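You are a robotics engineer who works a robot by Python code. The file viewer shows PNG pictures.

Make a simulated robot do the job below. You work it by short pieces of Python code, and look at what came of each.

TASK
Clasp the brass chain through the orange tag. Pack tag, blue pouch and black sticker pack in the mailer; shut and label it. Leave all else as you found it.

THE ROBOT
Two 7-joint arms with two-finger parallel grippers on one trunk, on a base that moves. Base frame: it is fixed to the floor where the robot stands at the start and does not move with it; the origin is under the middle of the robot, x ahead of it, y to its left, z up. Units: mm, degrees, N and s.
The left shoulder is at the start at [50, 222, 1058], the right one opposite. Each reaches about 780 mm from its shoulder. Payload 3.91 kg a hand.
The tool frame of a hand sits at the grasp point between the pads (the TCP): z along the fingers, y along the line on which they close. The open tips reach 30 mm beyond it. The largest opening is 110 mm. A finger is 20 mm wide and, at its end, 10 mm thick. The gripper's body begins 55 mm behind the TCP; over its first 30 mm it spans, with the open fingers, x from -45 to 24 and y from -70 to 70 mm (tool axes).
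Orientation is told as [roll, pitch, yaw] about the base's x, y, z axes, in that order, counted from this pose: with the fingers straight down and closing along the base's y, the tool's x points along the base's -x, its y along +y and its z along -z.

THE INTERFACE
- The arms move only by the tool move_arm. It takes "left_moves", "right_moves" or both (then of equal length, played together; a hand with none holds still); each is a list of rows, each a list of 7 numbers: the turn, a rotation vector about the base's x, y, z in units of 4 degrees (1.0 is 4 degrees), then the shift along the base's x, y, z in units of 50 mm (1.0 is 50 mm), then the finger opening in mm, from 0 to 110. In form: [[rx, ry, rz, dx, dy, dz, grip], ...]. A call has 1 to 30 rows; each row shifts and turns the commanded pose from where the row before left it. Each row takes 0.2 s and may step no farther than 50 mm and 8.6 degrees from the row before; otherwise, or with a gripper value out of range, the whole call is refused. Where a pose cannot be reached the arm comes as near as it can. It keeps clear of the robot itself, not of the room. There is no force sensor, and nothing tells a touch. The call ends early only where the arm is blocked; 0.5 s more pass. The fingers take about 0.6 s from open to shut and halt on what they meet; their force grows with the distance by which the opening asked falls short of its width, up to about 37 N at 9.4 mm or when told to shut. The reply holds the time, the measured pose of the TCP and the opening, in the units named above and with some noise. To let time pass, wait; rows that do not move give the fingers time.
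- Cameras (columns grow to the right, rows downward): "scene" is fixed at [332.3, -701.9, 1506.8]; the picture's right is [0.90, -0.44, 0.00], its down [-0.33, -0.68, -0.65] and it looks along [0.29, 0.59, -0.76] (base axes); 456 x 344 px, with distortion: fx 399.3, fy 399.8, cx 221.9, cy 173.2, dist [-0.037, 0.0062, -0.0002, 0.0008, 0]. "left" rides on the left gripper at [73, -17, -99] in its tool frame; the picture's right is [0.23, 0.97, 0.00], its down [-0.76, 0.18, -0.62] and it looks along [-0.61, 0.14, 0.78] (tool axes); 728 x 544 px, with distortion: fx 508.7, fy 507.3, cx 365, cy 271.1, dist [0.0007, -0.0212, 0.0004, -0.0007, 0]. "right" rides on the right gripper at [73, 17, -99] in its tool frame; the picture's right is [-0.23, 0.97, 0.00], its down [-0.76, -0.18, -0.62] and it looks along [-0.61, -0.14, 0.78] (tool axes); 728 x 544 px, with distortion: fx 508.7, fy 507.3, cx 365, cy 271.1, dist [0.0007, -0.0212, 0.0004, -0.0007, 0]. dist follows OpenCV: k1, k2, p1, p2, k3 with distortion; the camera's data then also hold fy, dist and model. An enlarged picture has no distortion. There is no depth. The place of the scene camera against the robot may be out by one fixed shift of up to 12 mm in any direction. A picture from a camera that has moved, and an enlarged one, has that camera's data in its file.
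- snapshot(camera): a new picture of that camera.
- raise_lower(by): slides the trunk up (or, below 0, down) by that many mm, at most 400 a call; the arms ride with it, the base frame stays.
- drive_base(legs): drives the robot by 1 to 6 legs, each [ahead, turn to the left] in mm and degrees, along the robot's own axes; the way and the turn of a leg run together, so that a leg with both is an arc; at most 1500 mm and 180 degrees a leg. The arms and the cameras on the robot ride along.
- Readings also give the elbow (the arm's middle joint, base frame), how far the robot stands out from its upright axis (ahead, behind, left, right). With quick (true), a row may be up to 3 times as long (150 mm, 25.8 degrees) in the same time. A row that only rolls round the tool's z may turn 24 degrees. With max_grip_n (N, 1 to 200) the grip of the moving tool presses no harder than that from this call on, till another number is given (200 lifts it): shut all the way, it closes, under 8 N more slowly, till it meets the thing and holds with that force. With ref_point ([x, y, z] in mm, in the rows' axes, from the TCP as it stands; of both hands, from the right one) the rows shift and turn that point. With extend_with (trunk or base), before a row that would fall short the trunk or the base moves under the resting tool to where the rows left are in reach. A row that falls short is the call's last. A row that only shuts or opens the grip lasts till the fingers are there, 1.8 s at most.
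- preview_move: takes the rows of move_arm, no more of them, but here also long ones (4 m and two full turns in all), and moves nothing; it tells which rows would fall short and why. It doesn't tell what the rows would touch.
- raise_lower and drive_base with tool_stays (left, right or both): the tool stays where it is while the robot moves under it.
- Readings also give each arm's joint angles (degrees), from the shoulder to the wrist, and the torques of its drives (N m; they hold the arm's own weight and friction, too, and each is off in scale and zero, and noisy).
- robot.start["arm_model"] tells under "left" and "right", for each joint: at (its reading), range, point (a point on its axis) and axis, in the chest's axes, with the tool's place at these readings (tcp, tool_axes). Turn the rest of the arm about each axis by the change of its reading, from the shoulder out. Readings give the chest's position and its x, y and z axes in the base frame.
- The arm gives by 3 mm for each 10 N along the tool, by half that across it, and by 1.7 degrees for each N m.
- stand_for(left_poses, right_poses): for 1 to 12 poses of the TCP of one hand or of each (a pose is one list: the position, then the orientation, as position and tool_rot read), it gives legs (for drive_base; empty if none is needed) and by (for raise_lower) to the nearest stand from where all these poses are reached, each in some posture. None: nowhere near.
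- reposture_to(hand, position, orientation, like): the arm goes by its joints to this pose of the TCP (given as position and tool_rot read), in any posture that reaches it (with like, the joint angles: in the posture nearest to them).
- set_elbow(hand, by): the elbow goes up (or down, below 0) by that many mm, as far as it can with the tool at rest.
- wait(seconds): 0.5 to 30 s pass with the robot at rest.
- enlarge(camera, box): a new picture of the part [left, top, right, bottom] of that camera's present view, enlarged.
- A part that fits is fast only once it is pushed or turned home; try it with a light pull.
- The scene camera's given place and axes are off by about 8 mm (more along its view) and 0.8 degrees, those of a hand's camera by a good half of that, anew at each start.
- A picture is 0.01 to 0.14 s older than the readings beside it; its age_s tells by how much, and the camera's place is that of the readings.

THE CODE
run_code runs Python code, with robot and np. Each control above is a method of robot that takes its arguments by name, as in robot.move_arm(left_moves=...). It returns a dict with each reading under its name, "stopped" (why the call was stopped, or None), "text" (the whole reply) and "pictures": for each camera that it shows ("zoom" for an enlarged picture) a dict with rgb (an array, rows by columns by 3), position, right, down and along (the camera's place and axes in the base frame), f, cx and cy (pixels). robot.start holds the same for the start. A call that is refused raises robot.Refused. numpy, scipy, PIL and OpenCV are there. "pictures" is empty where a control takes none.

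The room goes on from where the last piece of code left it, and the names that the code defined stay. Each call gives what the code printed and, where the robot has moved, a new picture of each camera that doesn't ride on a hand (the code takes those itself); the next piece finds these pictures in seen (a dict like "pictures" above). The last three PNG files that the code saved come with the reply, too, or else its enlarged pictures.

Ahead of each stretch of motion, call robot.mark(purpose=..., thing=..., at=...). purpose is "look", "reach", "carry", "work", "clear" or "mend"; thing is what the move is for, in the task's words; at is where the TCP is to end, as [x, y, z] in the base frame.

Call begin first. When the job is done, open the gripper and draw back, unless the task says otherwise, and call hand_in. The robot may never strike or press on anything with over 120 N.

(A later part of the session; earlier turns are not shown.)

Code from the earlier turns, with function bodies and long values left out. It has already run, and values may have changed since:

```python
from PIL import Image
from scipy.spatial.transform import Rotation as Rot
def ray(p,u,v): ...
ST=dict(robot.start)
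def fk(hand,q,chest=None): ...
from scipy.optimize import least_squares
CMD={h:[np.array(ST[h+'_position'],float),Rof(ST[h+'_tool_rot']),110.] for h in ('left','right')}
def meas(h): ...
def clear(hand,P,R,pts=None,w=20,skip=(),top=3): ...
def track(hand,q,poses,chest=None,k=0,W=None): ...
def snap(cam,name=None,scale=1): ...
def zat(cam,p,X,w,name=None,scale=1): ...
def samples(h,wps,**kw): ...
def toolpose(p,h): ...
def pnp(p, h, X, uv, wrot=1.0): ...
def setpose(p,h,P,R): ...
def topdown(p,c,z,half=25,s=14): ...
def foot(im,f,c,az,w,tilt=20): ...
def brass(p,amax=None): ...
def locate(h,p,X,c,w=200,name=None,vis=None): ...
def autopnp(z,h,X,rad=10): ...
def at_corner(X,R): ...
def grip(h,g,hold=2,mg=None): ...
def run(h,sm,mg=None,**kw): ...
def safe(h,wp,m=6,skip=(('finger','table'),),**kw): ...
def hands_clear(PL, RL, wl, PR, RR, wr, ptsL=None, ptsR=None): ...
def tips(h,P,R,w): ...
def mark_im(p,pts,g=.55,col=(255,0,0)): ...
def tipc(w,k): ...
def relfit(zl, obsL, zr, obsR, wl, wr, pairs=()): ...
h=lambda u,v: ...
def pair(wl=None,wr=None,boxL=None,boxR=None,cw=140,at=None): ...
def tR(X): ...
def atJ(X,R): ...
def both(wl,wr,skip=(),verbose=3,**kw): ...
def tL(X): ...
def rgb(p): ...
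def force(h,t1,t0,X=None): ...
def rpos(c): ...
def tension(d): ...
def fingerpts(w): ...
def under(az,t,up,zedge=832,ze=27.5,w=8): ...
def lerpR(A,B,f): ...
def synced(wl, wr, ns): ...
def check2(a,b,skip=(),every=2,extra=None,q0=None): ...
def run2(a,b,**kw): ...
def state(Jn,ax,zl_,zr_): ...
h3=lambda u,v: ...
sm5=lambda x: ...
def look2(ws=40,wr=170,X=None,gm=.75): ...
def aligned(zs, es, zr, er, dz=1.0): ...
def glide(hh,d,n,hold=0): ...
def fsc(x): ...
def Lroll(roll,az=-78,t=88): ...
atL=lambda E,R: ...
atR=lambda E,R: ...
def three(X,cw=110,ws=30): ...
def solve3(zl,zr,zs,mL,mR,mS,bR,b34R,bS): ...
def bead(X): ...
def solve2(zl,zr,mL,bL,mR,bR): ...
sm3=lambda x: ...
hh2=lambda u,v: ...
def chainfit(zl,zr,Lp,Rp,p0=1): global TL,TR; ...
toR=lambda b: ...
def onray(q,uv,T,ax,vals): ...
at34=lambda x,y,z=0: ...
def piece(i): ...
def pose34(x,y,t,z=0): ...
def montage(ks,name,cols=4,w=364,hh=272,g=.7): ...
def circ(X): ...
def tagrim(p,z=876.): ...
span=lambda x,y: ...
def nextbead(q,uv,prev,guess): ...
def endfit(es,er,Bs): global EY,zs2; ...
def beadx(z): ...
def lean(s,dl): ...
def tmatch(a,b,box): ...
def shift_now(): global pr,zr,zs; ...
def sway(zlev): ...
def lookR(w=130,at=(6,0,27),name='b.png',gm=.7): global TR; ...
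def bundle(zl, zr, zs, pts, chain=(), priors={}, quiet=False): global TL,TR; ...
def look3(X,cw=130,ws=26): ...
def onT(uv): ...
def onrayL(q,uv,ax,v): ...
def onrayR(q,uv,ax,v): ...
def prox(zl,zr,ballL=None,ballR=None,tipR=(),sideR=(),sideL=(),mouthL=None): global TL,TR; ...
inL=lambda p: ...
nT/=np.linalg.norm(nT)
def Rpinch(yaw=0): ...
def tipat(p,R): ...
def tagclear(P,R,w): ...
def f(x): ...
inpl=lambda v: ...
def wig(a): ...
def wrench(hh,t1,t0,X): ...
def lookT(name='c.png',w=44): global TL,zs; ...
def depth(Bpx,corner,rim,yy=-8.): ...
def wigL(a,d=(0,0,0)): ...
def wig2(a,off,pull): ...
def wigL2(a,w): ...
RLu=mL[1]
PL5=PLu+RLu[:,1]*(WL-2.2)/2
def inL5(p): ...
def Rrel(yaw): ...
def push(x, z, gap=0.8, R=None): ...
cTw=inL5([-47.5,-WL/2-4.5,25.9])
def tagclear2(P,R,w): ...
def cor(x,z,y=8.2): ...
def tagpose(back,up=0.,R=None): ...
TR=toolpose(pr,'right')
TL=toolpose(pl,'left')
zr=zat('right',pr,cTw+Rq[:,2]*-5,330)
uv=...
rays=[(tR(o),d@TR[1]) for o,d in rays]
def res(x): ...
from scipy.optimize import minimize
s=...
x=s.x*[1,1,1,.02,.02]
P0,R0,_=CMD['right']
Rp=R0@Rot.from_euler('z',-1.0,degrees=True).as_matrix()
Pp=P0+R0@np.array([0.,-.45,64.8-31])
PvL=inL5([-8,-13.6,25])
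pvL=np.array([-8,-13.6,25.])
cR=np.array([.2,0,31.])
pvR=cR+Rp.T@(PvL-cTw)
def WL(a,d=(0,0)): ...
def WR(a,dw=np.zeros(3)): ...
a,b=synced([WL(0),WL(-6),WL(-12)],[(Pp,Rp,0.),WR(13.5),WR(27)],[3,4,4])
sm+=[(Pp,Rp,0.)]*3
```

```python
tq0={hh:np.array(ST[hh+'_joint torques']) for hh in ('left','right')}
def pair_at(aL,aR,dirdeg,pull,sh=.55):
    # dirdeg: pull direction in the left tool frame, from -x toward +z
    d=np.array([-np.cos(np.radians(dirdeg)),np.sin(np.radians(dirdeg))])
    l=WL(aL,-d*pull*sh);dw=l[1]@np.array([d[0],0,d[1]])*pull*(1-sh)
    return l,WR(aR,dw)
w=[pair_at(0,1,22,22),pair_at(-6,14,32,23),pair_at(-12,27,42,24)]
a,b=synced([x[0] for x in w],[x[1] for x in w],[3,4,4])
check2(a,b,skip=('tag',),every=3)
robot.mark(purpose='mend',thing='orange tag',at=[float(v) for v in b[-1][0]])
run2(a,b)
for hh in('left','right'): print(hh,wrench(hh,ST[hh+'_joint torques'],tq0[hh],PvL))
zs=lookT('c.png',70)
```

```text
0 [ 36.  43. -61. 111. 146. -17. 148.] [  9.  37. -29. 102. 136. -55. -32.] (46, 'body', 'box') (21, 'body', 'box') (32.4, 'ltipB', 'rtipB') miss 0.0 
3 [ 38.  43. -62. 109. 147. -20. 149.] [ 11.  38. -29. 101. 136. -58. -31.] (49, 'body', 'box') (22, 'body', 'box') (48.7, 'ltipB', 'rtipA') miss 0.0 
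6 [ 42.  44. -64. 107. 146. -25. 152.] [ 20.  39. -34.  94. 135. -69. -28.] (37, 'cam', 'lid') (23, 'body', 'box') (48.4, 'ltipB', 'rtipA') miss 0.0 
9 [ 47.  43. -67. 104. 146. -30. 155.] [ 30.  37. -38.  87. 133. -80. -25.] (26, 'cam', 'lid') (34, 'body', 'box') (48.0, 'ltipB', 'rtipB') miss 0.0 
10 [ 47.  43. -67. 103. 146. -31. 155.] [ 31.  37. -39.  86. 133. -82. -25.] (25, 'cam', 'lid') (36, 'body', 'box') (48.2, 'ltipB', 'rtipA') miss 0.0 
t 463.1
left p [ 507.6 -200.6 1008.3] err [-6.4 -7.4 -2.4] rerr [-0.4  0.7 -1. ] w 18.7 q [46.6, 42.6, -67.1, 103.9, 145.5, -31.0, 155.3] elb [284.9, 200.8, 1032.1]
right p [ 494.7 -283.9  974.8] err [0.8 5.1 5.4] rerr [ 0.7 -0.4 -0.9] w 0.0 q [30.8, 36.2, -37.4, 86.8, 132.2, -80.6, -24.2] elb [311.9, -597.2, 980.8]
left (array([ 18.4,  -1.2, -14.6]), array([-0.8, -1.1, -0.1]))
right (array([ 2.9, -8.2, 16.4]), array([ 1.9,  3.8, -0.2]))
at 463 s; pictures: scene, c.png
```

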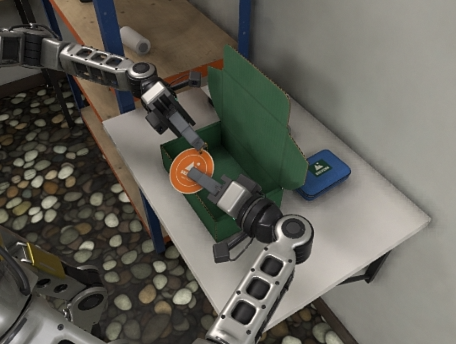

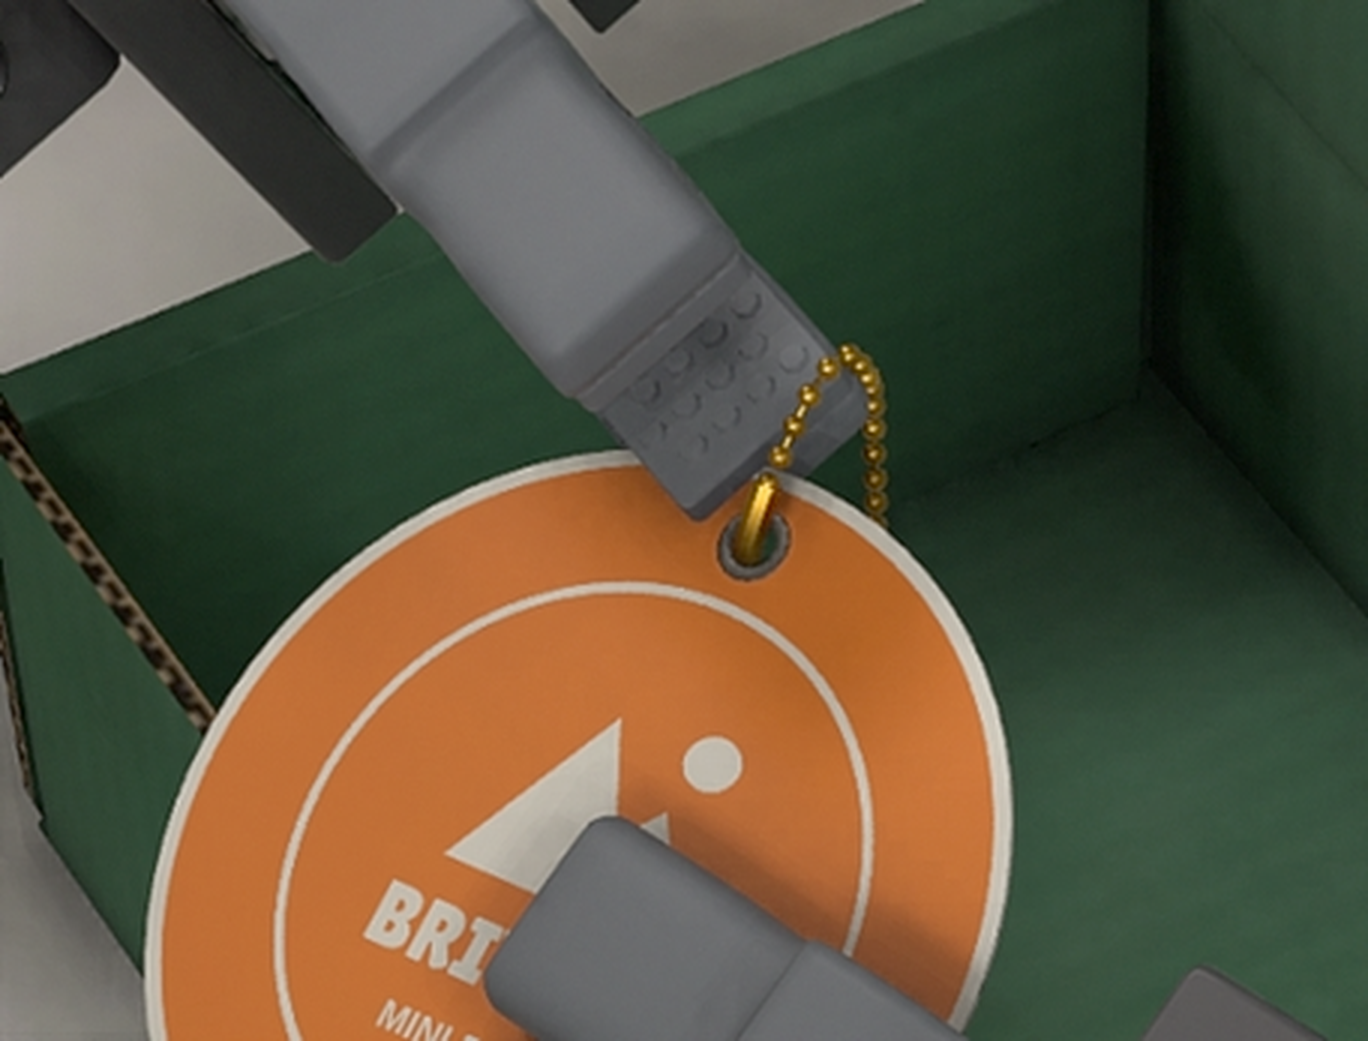

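```python
depth((697,521),[(754,545),(868,415),(618,720),(712,764)],[(630,449),(500,477),(350,556),(230,690),(160,850),(146,980),(820,490),(920,570),(990,690),(1013,830),(995,950)],yy=-18.7/2-4.2)
pr=snap('right');TR=toolpose(pr,'right')
zr=zat('right',pr,TR[0]+TR[1]@np.array([0,0,30.]),420)
Image.fromarray(np.uint8(255*(zr['rgb']/255.)**.8)).resize((zr['rgb'].shape[1]*2,zr['rgb'].shape[0]*2),Image.LANCZOS).save('b.png')
print(tL(TR[0]),TR[1].T@TL[1])
```

```text
B [-8.9 27.6] centre [-40.6  50.9] res [ 0.2  0.2  0.7  0.2 -0.3 -0.6 -0.4 -0.7 -0.4  0.2  0.6] depth 6.9 other [array([-7.4, 36.3]), array([ 8.6, 33.8]), array([-27.5,  41.1]), array([-23.4,  51.7])]
[-33.  -17.3  80.6] [[-1.  -0.   0.3]
 [-0.   1.   0. ]
 [-0.3  0.  -1. ]]
at 463 s; pictures: b.png
```

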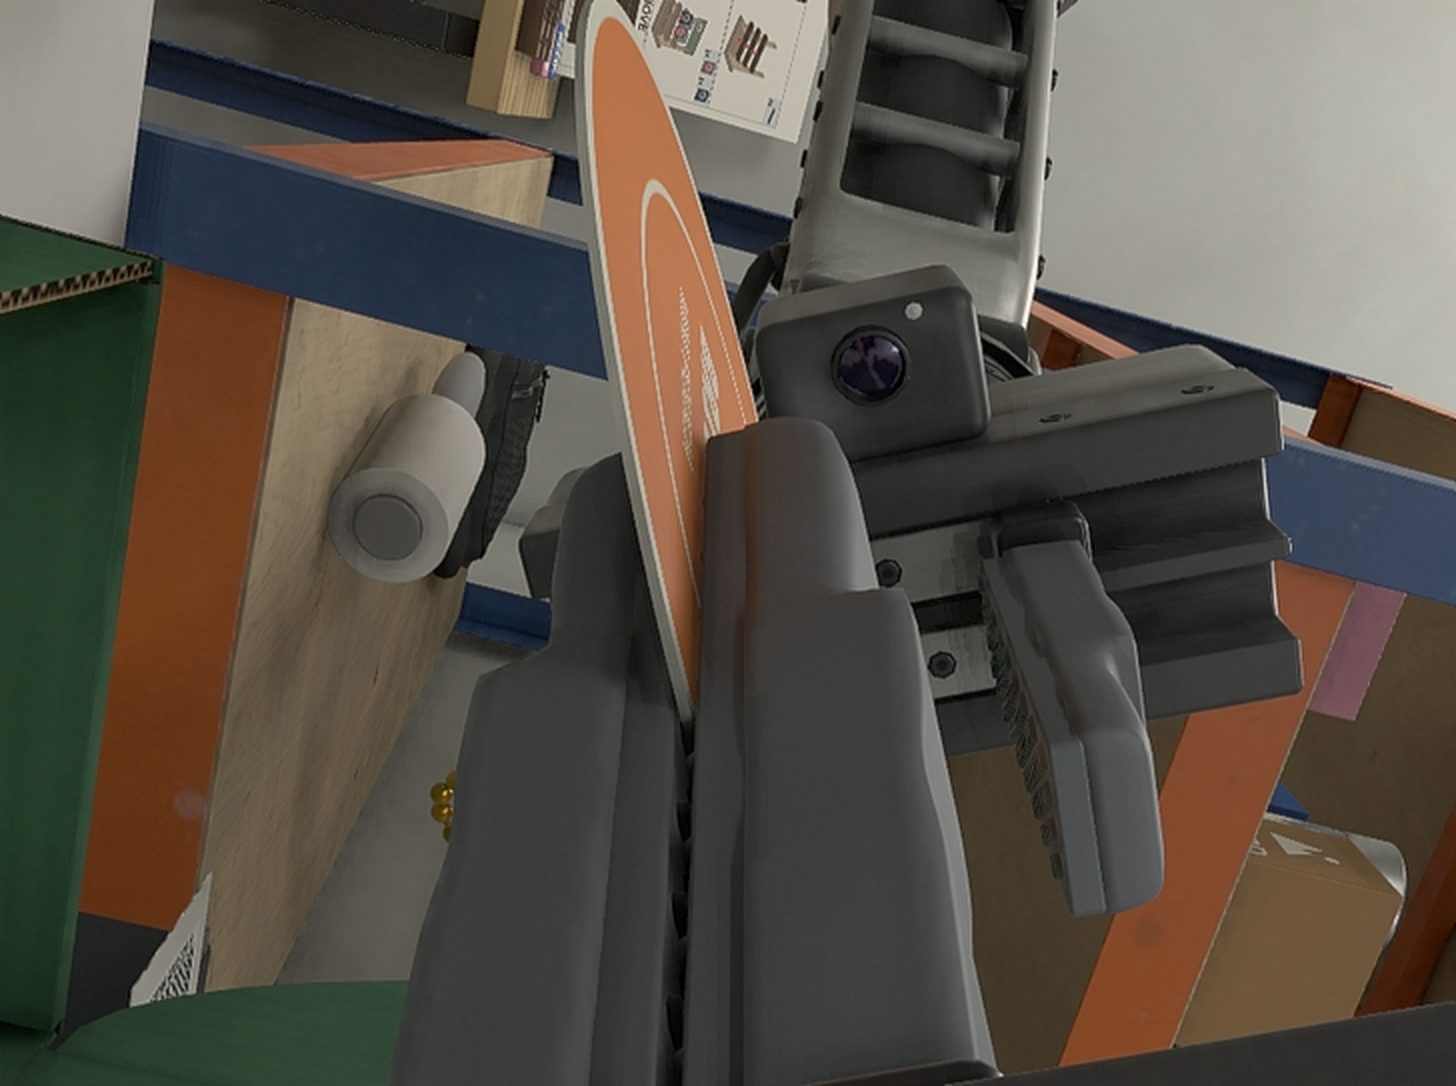

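```python
AnL=PL5+RLu@pvL;AnR=Pp+Rp@pvR
pvL2=np.array([-7.3,-13.6,26.4]);AnL=AnL+RLu@(pvL2-pvL);AnR=AnR+RLu@(pvL2-pvL);pvL=pvL2;pvR=np.array([-39.3,-.7,45.1])
def WL(a,d=(0,0)):
    R=Rot.from_rotvec(nT*np.radians(a)).as_matrix()@RLu
    return (AnL-R@pvL+R@np.array([d[0],0,d[1]]),R,18.)
def WR(a,dw=np.zeros(3)):
    R=Rot.from_rotvec(nT*np.radians(a)).as_matrix()@Rp
    return (AnR-R@pvR+dw,R,0.)
x=pair_at(-12,27,42,21);print(x[0][0]-CMD['left'][0],x[1][0]-CMD['right'][0])
w=[pair_at(-10,24,20,24),pair_at(-3,11,14,24),pair_at(4,-2,12,24)]
a,b=synced([x[0] for x in w],[x[1] for x in w],[2,5,5])
check2(a,b,skip=('tag',),every=2)
```

```text
[-0.7 -1.  -0.5] [-2.3  1.1 -1. ]
0 [ 47.  43. -66. 104. 145. -30. 155.] [ 30.  37. -38.  87. 132. -81. -25.] (25, 'cam', 'lid') (34, 'body', 'box') (48.7, 'ltipB', 'rtipA') miss 0.0 
2 [ 45.  43. -66. 105. 146. -27. 154.] [ 26.  38. -36.  90. 133. -76. -25.] (29, 'cam', 'lid') (27, 'body', 'box') (51.2, 'ltipB', 'rtipA') miss 0.0 
4 [ 42.  43. -64. 106. 146. -24. 153.] [ 21.  38. -34.  94. 134. -70. -27.] (36, 'cam', 'lid') (21, 'body', 'box') (51.8, 'ltipB', 'rtipA') miss 0.0 
6 [ 39.  43. -63. 108. 146. -21. 151.] [ 16.  38. -32.  97. 134. -65. -29.] (43, 'cam', 'lid') (19, 'body', 'box') (52.6, 'ltipB', 'rtipA') miss 0.0 
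8 [ 36.  43. -61. 110. 146. -18. 149.] [ 11.  38. -29. 101. 135. -59. -31.] (49, 'body', 'box') (23, 'body', 'box') (52.7, 'ltipB', 'rtipB') miss 0.0 
10 [ 33.  42. -59. 111. 146. -15. 147.] [  6.  37. -27. 103. 136. -54. -33.] (47, 'body', 'box') (18, 'body', 'box') (53.1, 'ltipB', 'rtipB') miss 0.0 
11 [ 32.  42. -58. 111. 146. -15. 147.] [  5.  36. -27. 104. 136. -53. -34.] (47, 'body', 'box') (17, 'body', 'box') (53.2, 'rtipA', 'ltipB') miss 0.0
at 463 s; pictures: none, as the robot has not moved
```

```python
robot.mark(purpose='mend',thing='orange tag',at=[float(v) for v in b[-1][0]])
run2(a,b)
for hh in('left','right'): print(hh,wrench(hh,ST[hh+'_joint torques'],tq0[hh],PvL))
zs=lookT('c.png',70)
```

```text
t 466.3
left p [ 509.2 -192.  1008.2] err [-0.3  3.3 -0. ] rerr [ 0.1 -0.2  0.2] w 18.2 q [31.5, 42.4, -57.5, 111.7, 146.2, -14.7, 146.3] elb [240.0, 197.1, 992.2]
right p [ 465.4 -271.2  958.6] err [-0.5 -0.7  0.7] rerr [ 0.2 -0.  -0.2] w 0.0 q [4.3, 36.9, -26.8, 104.3, 136.4, -52.9, -34.0] elb [209.4, -613.2, 946.5]
left (array([-3.5, -1.2,  0.2]), array([-0.8,  1.3,  0.4]))
right (array([-0.1,  0.7, -0.6]), array([ 0. , -0.1, -0. ]))
at 467 s; pictures: scene, c.png
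```

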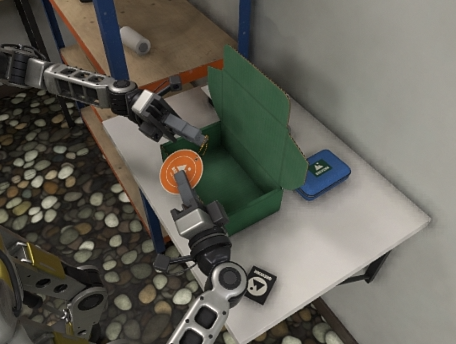

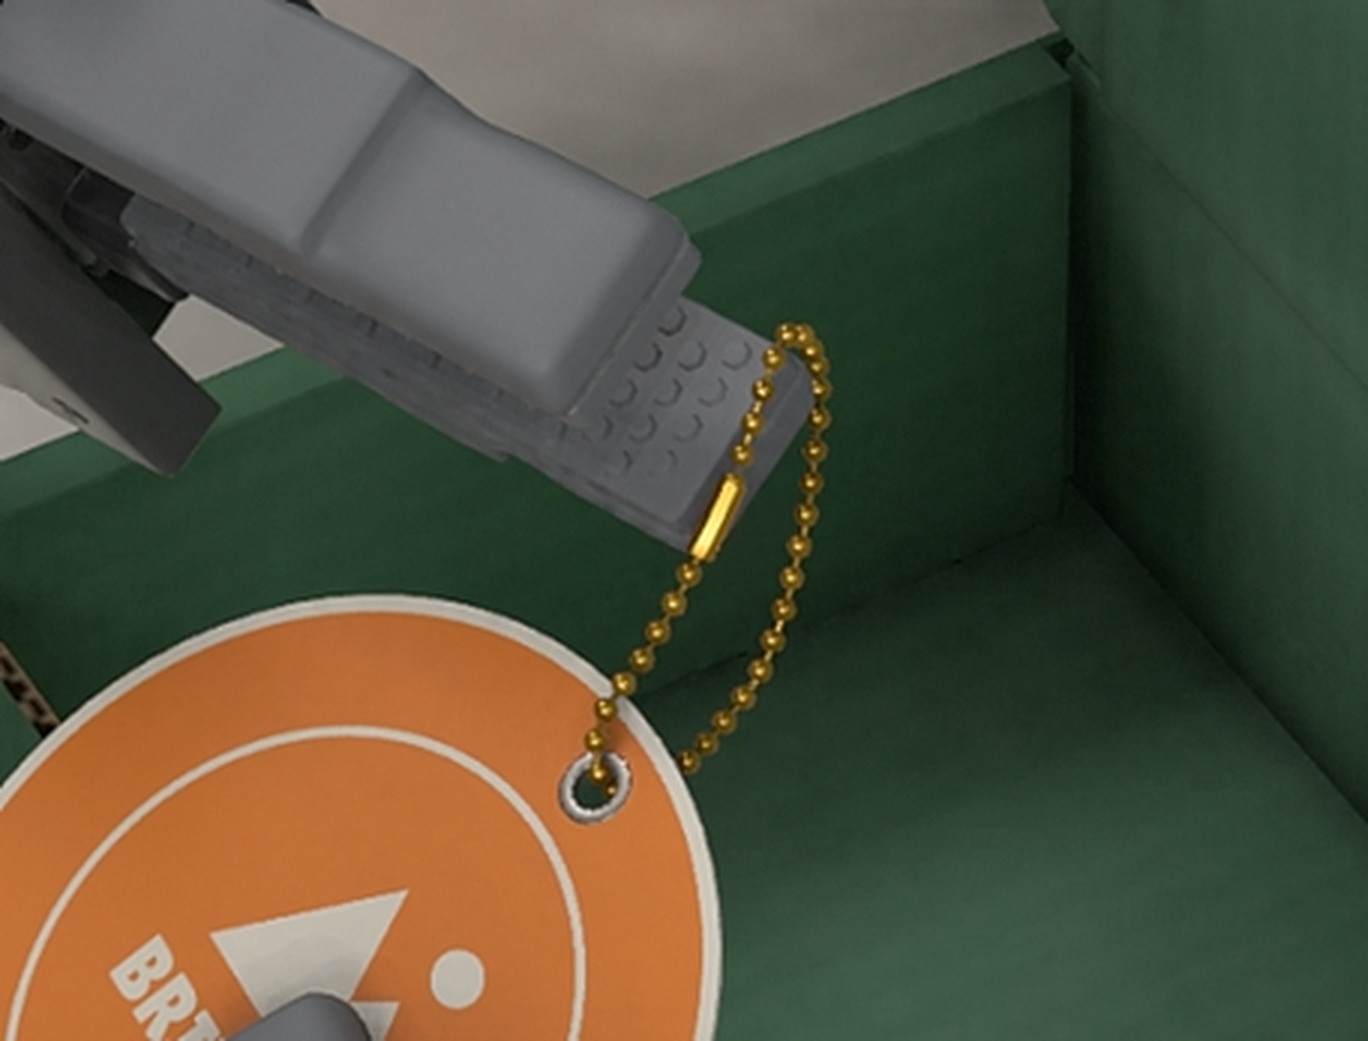

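```python
def on(uv,yy):
    o,d=ray(zs,*h3(*uv));o=tL(o);d=d@TL[1];return (o+d*(yy-o[1])/d[1]).round(1)
print('B',on((690,549),-13.3),'A',on((805,358),-9.9),'eye',on((595,787),-13.3),'wrap',on((790,332),-9))
depth((690,549),[(595,787)],[(370,594),(250,608),(100,695),(500,615),(620,685),(700,810),(722,950)],yy=-13.3)
X=TL[0]+TL[1]@np.array([-5,-14,32.])
zl,zr,zs2=three(X,300,70)
```

```text
B [-10.4 -13.3  29.1] A [10.3 -9.9 29.9] eye [-34.4 -13.3  35.3] wrap [11.6 -9.  27.5]
B [-10.4  29.1] centre [-67.8  23. ] res [-0.   0.6 -0.6 -0.1  0.2  0.  -0.3] depth -14.2 other [array([-34.1,  36.2])]
at 467 s; pictures: a.png, b.png, c.png
```

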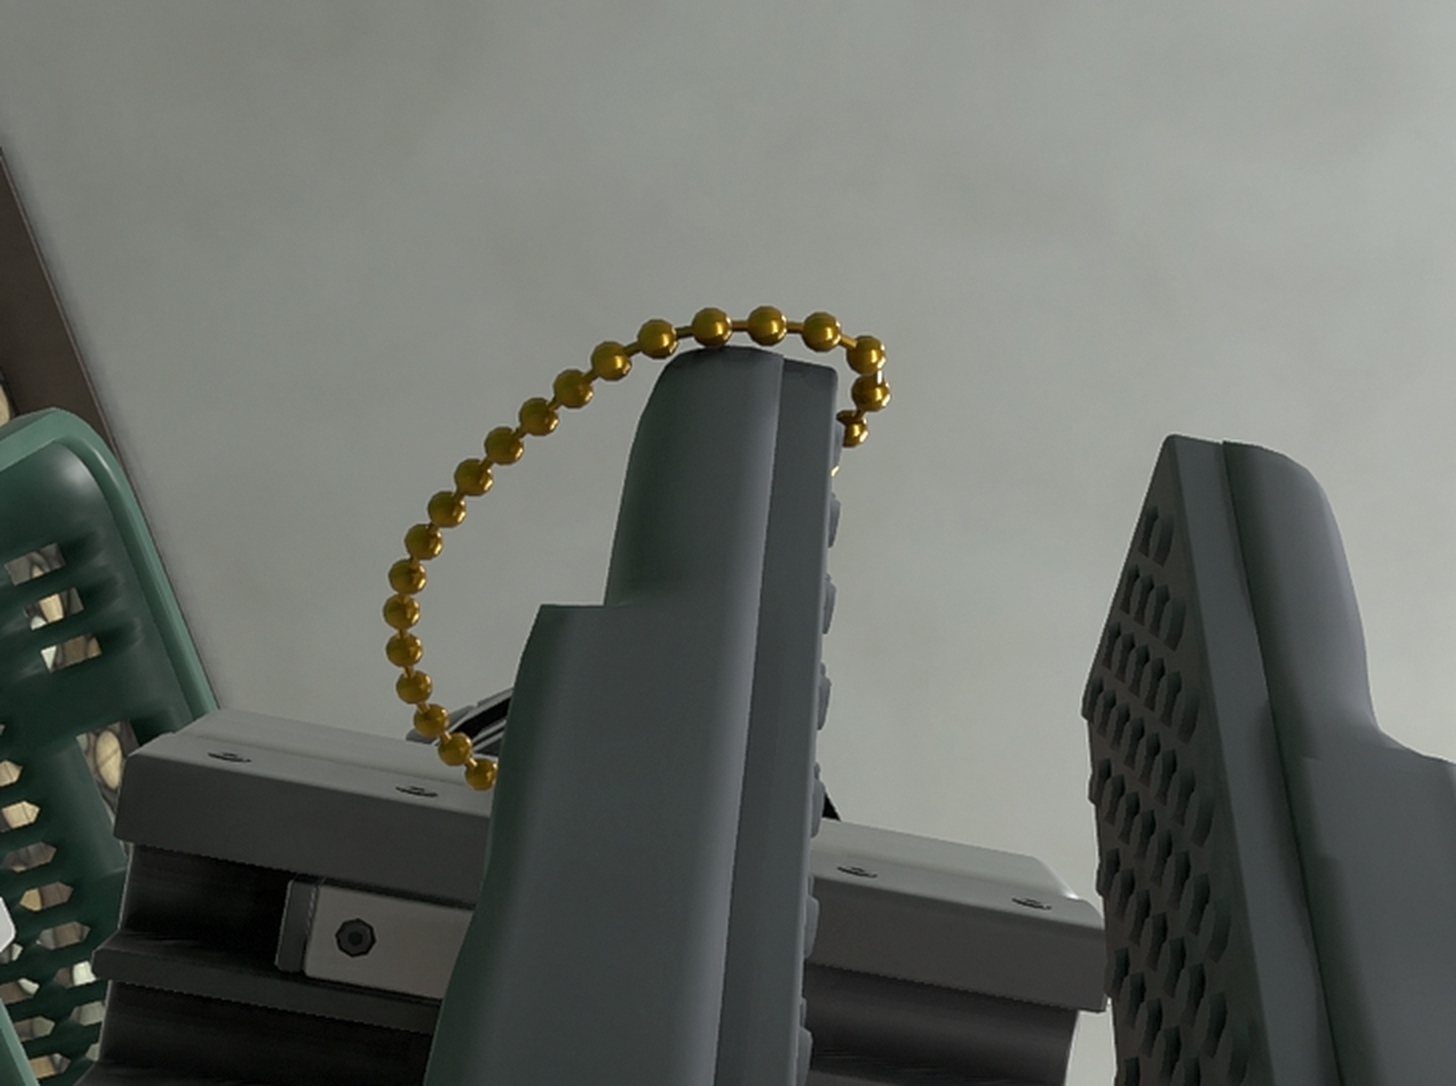

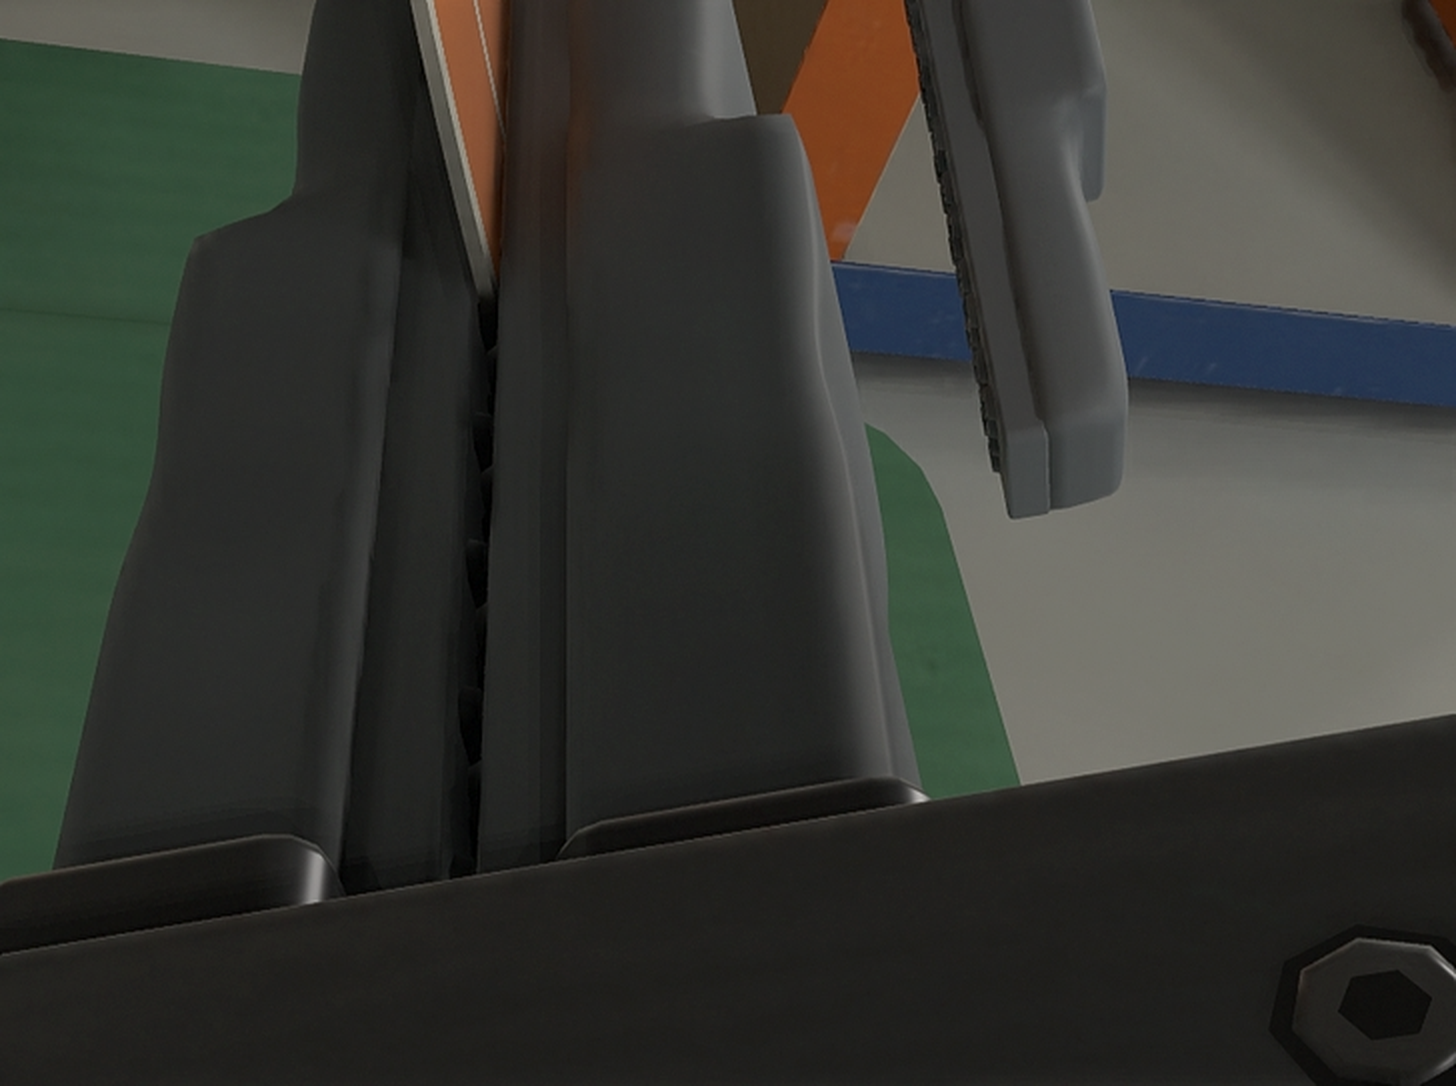

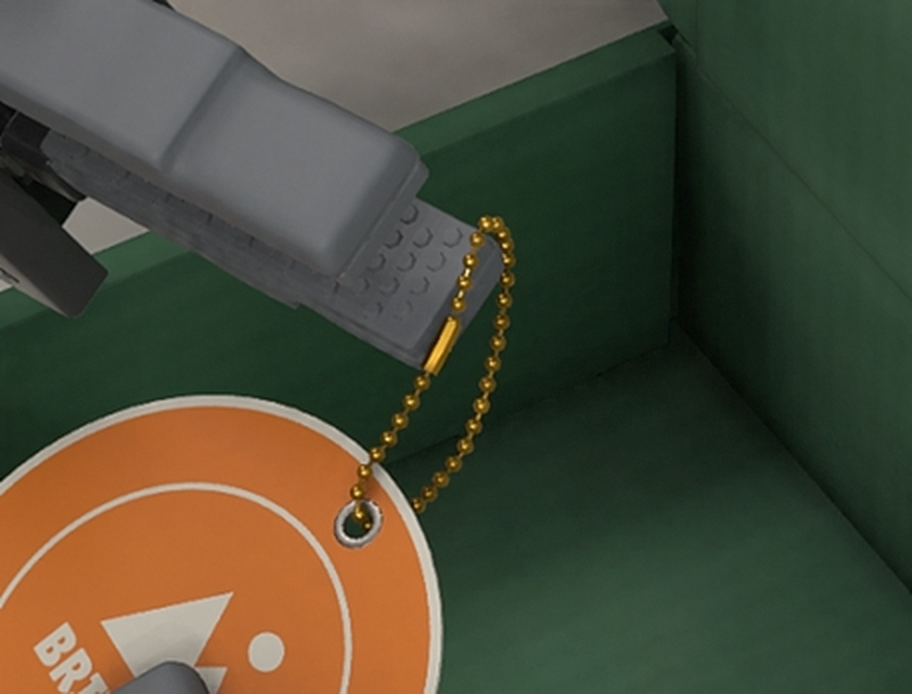

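```python
P,R,g=CMD['left'];Pn=P+R@np.array([-8,2,-25.])
robot.mark(purpose='clear',thing='brass chain',at=[float(v) for v in Pn])
run('left',samples('left',[(Pn,R,18.)],n=4))
zs=lookT('c.png',90)
```

```text
t 468.1
left p [ 490.6 -174.5 1005.5] err [-1.6  1.3  1. ] rerr [ 0.1 -0.2  0.3] w 18.2 q [26.1, 46.0, -53.6, 115.1, 147.1, -16.5, 144.2] elb [217.1, 208.2, 994.2]
at 468 s; pictures: scene, c.png
```

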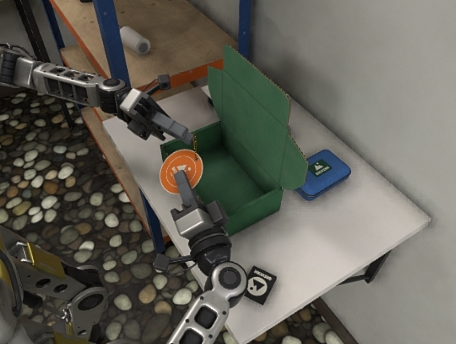

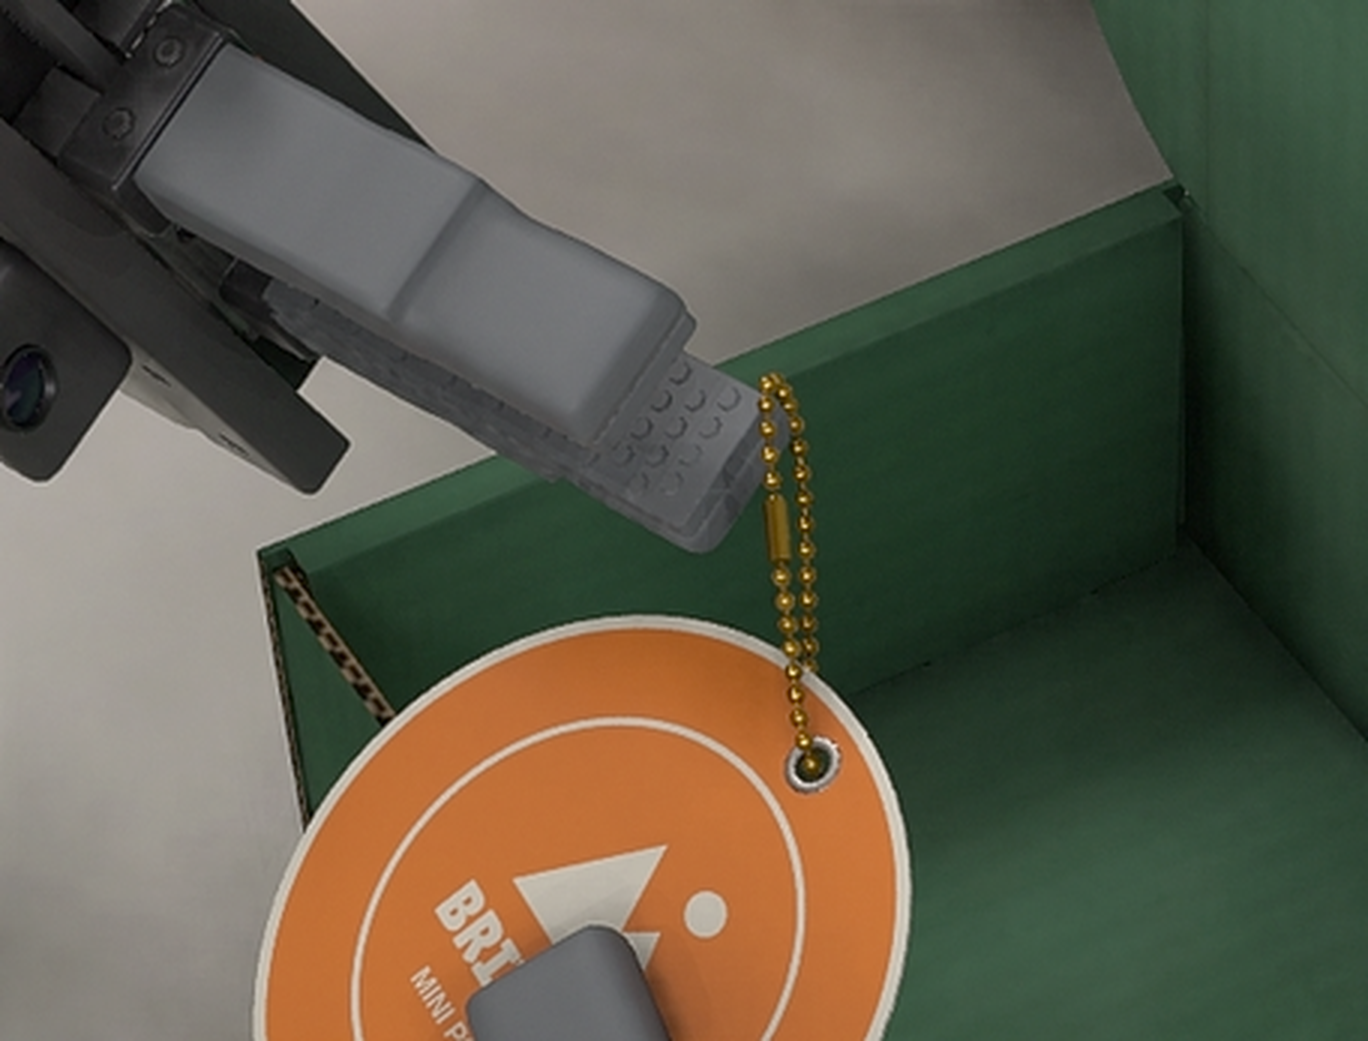

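```python
print('B',on((697,552),-18),'A',on((765,405),-9.9),'eye',on((813,764),-15.3),'wrap',on((772,382),-9))
rim=np.array([on(u,-15.3) for u in [(640,615),(520,640),(380,727),(290,860),(256,980),(770,648),(870,735),(912,880),(895,1000)]])[:,[0,2]]
s=least_squares(lambda c:np.linalg.norm(rim-c,axis=1)-44,[-60,48]);print(s.x,s.fun)
X=TL[0]+TL[1]@np.array([5,-14,35.])
zl,zr,zs2=three(X,200,40)
```

```text
B [-10.3 -18.   27.4] A [ 8.4 -9.9 29.1] eye [-26.3 -15.3  60.7] wrap [11.1 -9.  28.7]
[-60.3  47.6] [ 0.1 -0.   0.3 -0.3 -0.4 -0.4  0.1 -0.1 -0.3]
at 468 s; pictures: a.png, b.png, c.png
```

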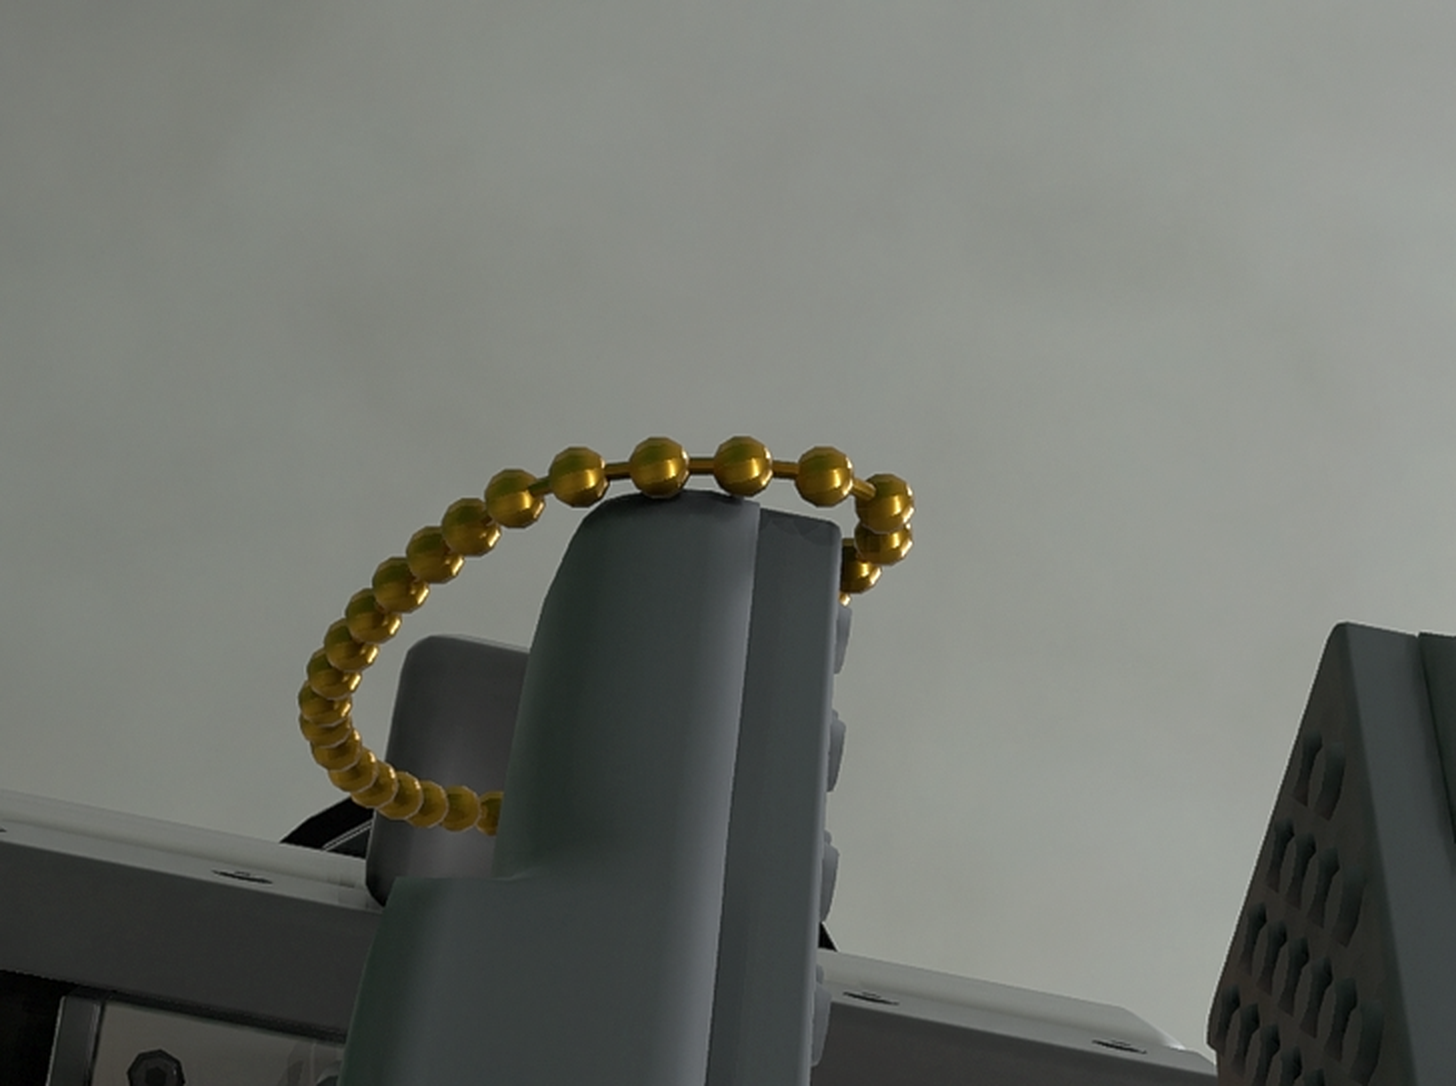

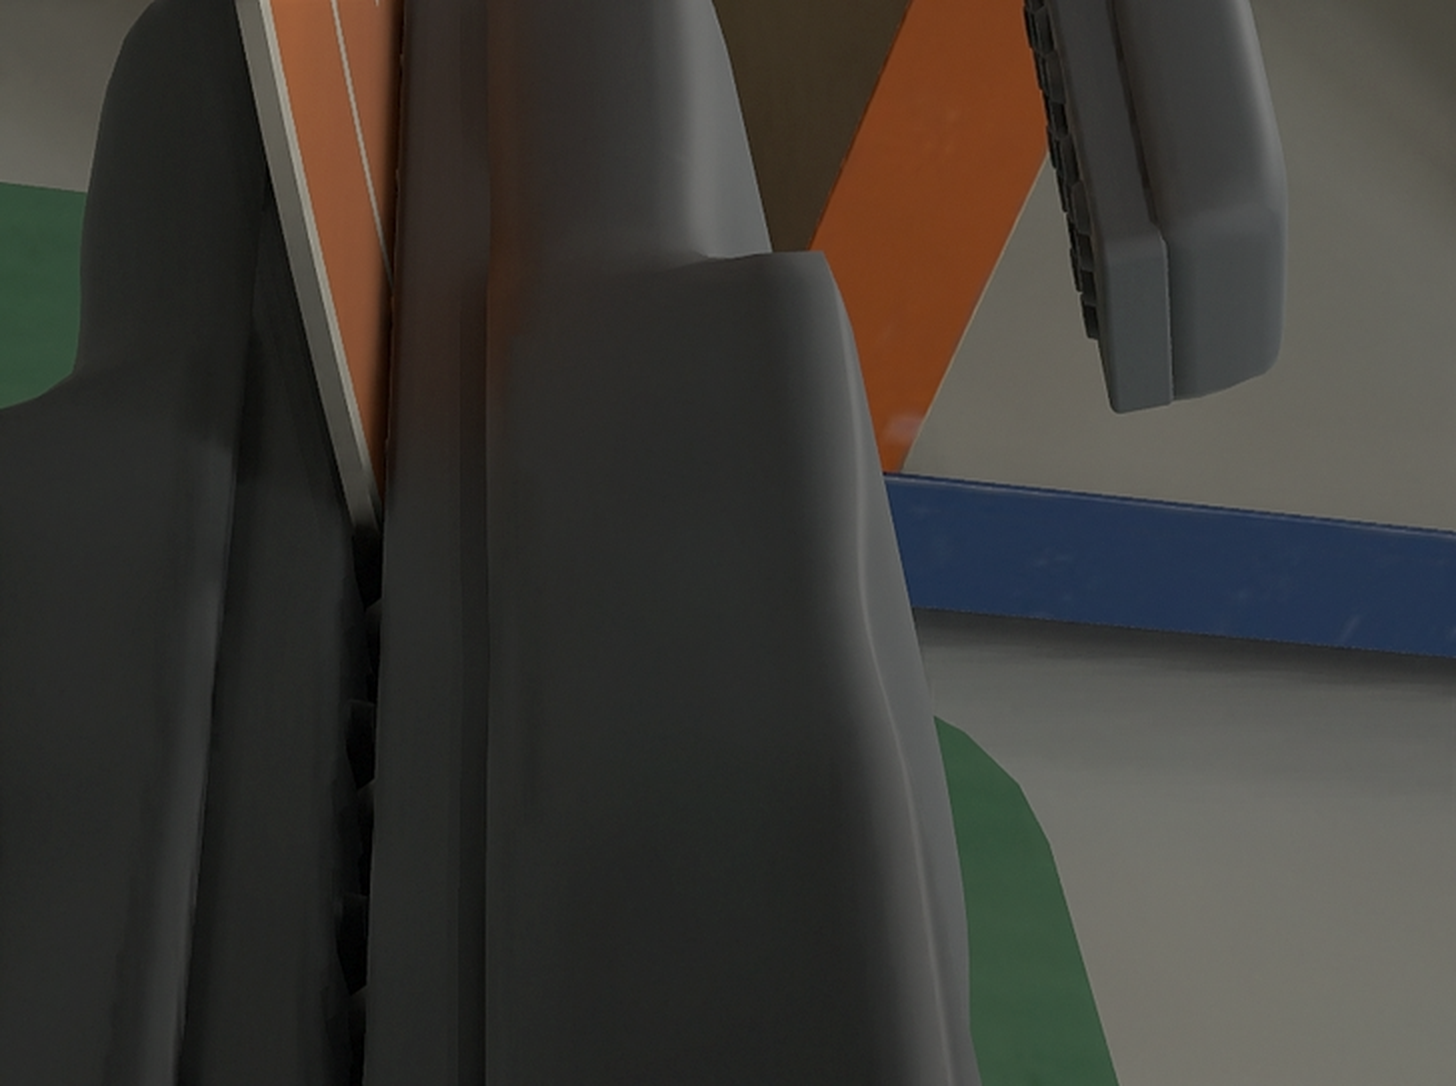

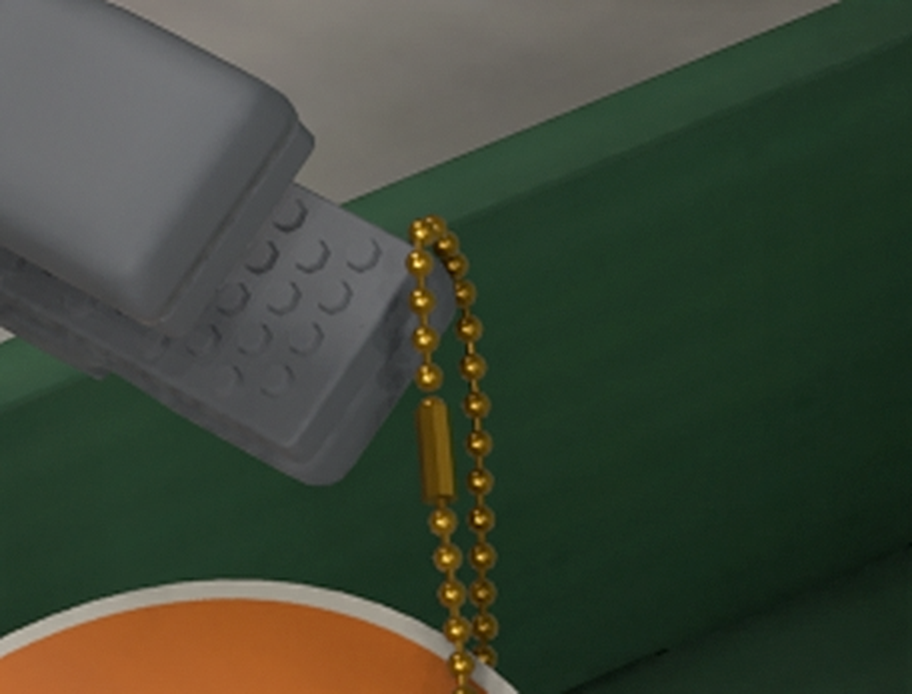

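```python
P,R,g=CMD['left']
eyeW=P+R@np.array([-26.3,-15.3,60.7]);cW=P+R@np.array([-60.3,-15.3,47.6])
def Lfor(rot,ang,dist,w):
    Rn=Rot.from_rotvec(R[:,1]*np.radians(rot)).as_matrix()@R
    e=np.array([11-dist*np.cos(np.radians(ang)),-15.3,28.7+dist*np.sin(np.radians(ang))])
    return (eyeW-Rn@e,Rn,w)
w=[Lfor(-5,58,49,34.),Lfor(-10,76,50,42.),Lfor(-10,78,55,42.)]
sm=samples('left',w,n=7)
qs=track('left',np.array(ST['left_joint angles']),sm)
for x,q in zip(sm,qs):
    c=(cW-x[0])@x[1];e=(eyeW-x[0])@x[1]
    print(q.round(),clear('left',x[0],x[1],fk('left',q)[2],x[2],('tag',),1)[0],hands_clear(*x,*CMD['right'])[0],'tagB',round(np.hypot(c[0]+10,c[2]-30)-44,1),'ring',round(np.linalg.norm(e-[11,-x[2]/2,28.7]),1),round(x[2]))
```

```text
[ 27.  46. -55. 115. 147. -18. 145.] (48, 'body', 'box') (49.5, 'ltipB', 'rtipA') tagB 8.4 ring 49.3 18
[ 29.  47. -55. 114. 147. -19. 146.] (49, 'body', 'box') (48.6, 'ltipB', 'rtipB') tagB 7.1 ring 48.7 27
[ 30.  48. -56. 114. 147. -21. 147.] (49, 'body', 'box') (47.9, 'ltipB', 'rtipB') tagB 5.9 ring 48.6 33
[ 31.  49. -57. 114. 147. -23. 147.] (50, 'body', 'box') (48.6, 'ltipB', 'rtipA') tagB 5.9 ring 49.9 33
[ 32.  50. -58. 113. 147. -25. 148.] (50, 'body', 'box') (48.8, 'ltipB', 'rtipB') tagB 5.5 ring 50.7 42
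[ 33.  50. -59. 113. 147. -26. 149.] (51, 'body', 'box') (49.6, 'ltipB', 'rtipB') tagB 5.7 ring 51.9 42
[ 32.  51. -58. 113. 147. -27. 148.] (51, 'body', 'box') (52.7, 'ltipB', 'rtipB') tagB 8.5 ring 55.3 42
at 468 s; pictures: none, as the robot has not moved
```

```python
robot.mark(purpose='clear',thing='brass chain',at=[float(v) for v in sm[-1][0]])
run('left',sm)
zs=lookT('c.png',100)
```

```text
t 470.0
left p [ 473.5 -158.6  997.5] err [-1.2  3.  -0.3] rerr [-0.1 -0.2  0.1] w 42.2 q [31.5, 51.1, -57.2, 113.5, 147.0, -26.9, 148.2] elb [223.9, 228.6, 1022.1]
at 470 s; pictures: scene, c.png
```

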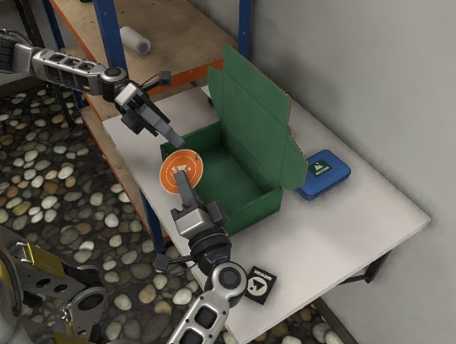

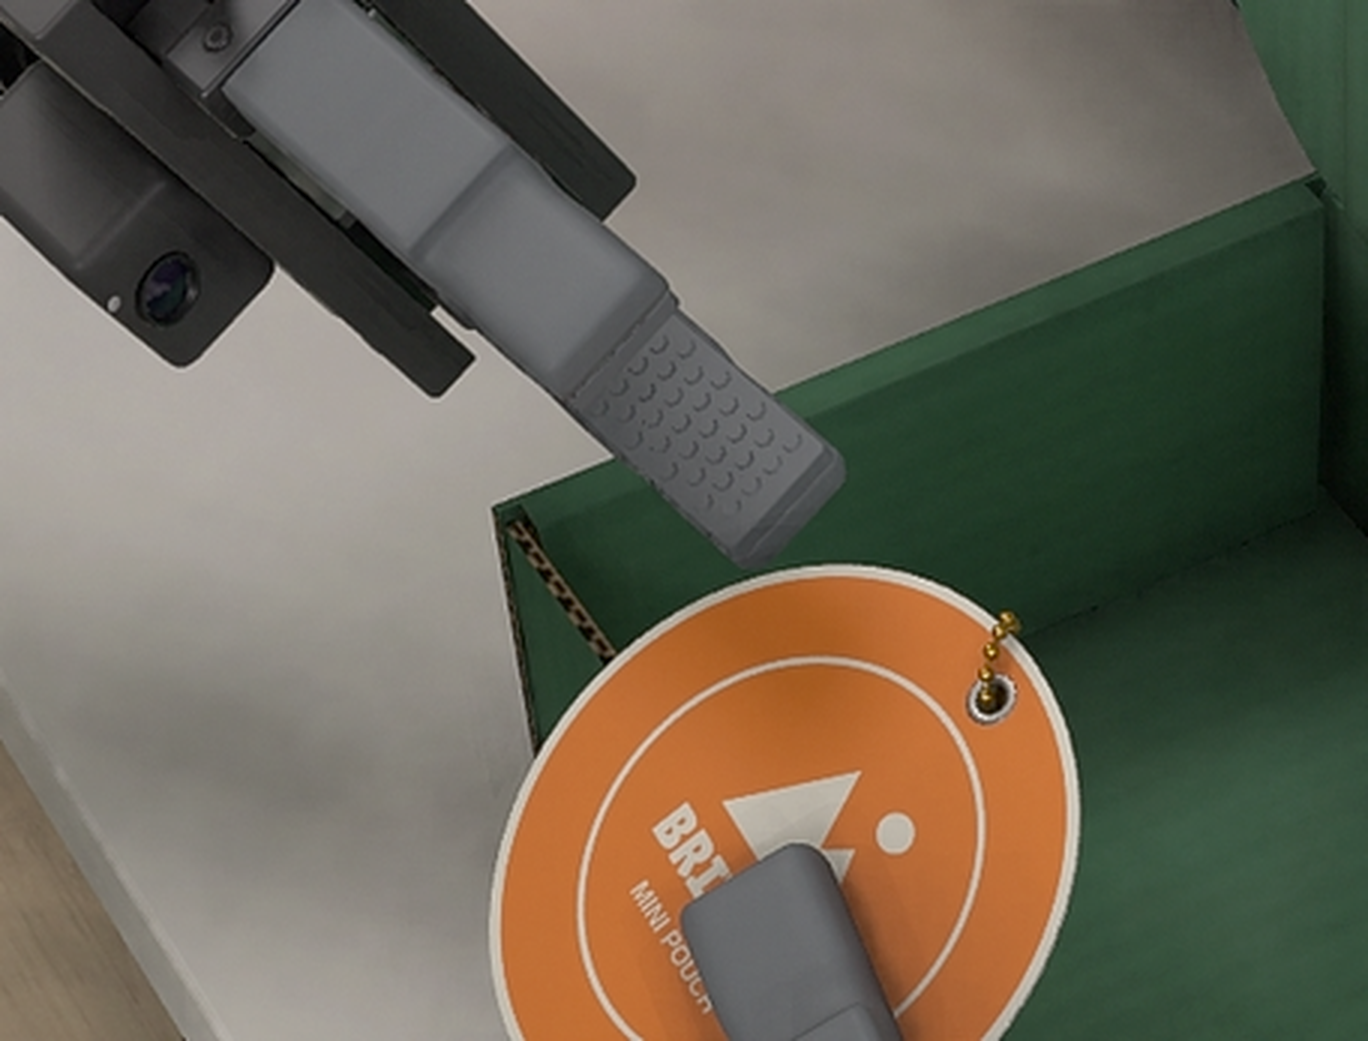

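```python
pl=snap('left');pr=snap('right');TR=toolpose(pr,'right');TL=toolpose(pl,'left')
X=eyeW+[0,0,-22]
zl=zat('left',pl,X,260);zr=zat('right',pr,X,260)
G=lambda a:np.uint8(255*(np.asarray(a)/255.)**.75)
Image.fromarray(G(zl['rgb'])).resize((1456,1088),Image.LANCZOS).save('a.png');Image.fromarray(G(zr['rgb'])).resize((1456,1088),Image.LANCZOS).save('b.png')
print(tR(eyeW),tR(cW))
```

```text
[-40.3   1.2  38.6] [-4.3  1.9 32.8]
at 473 s; pictures: a.png, b.png
```

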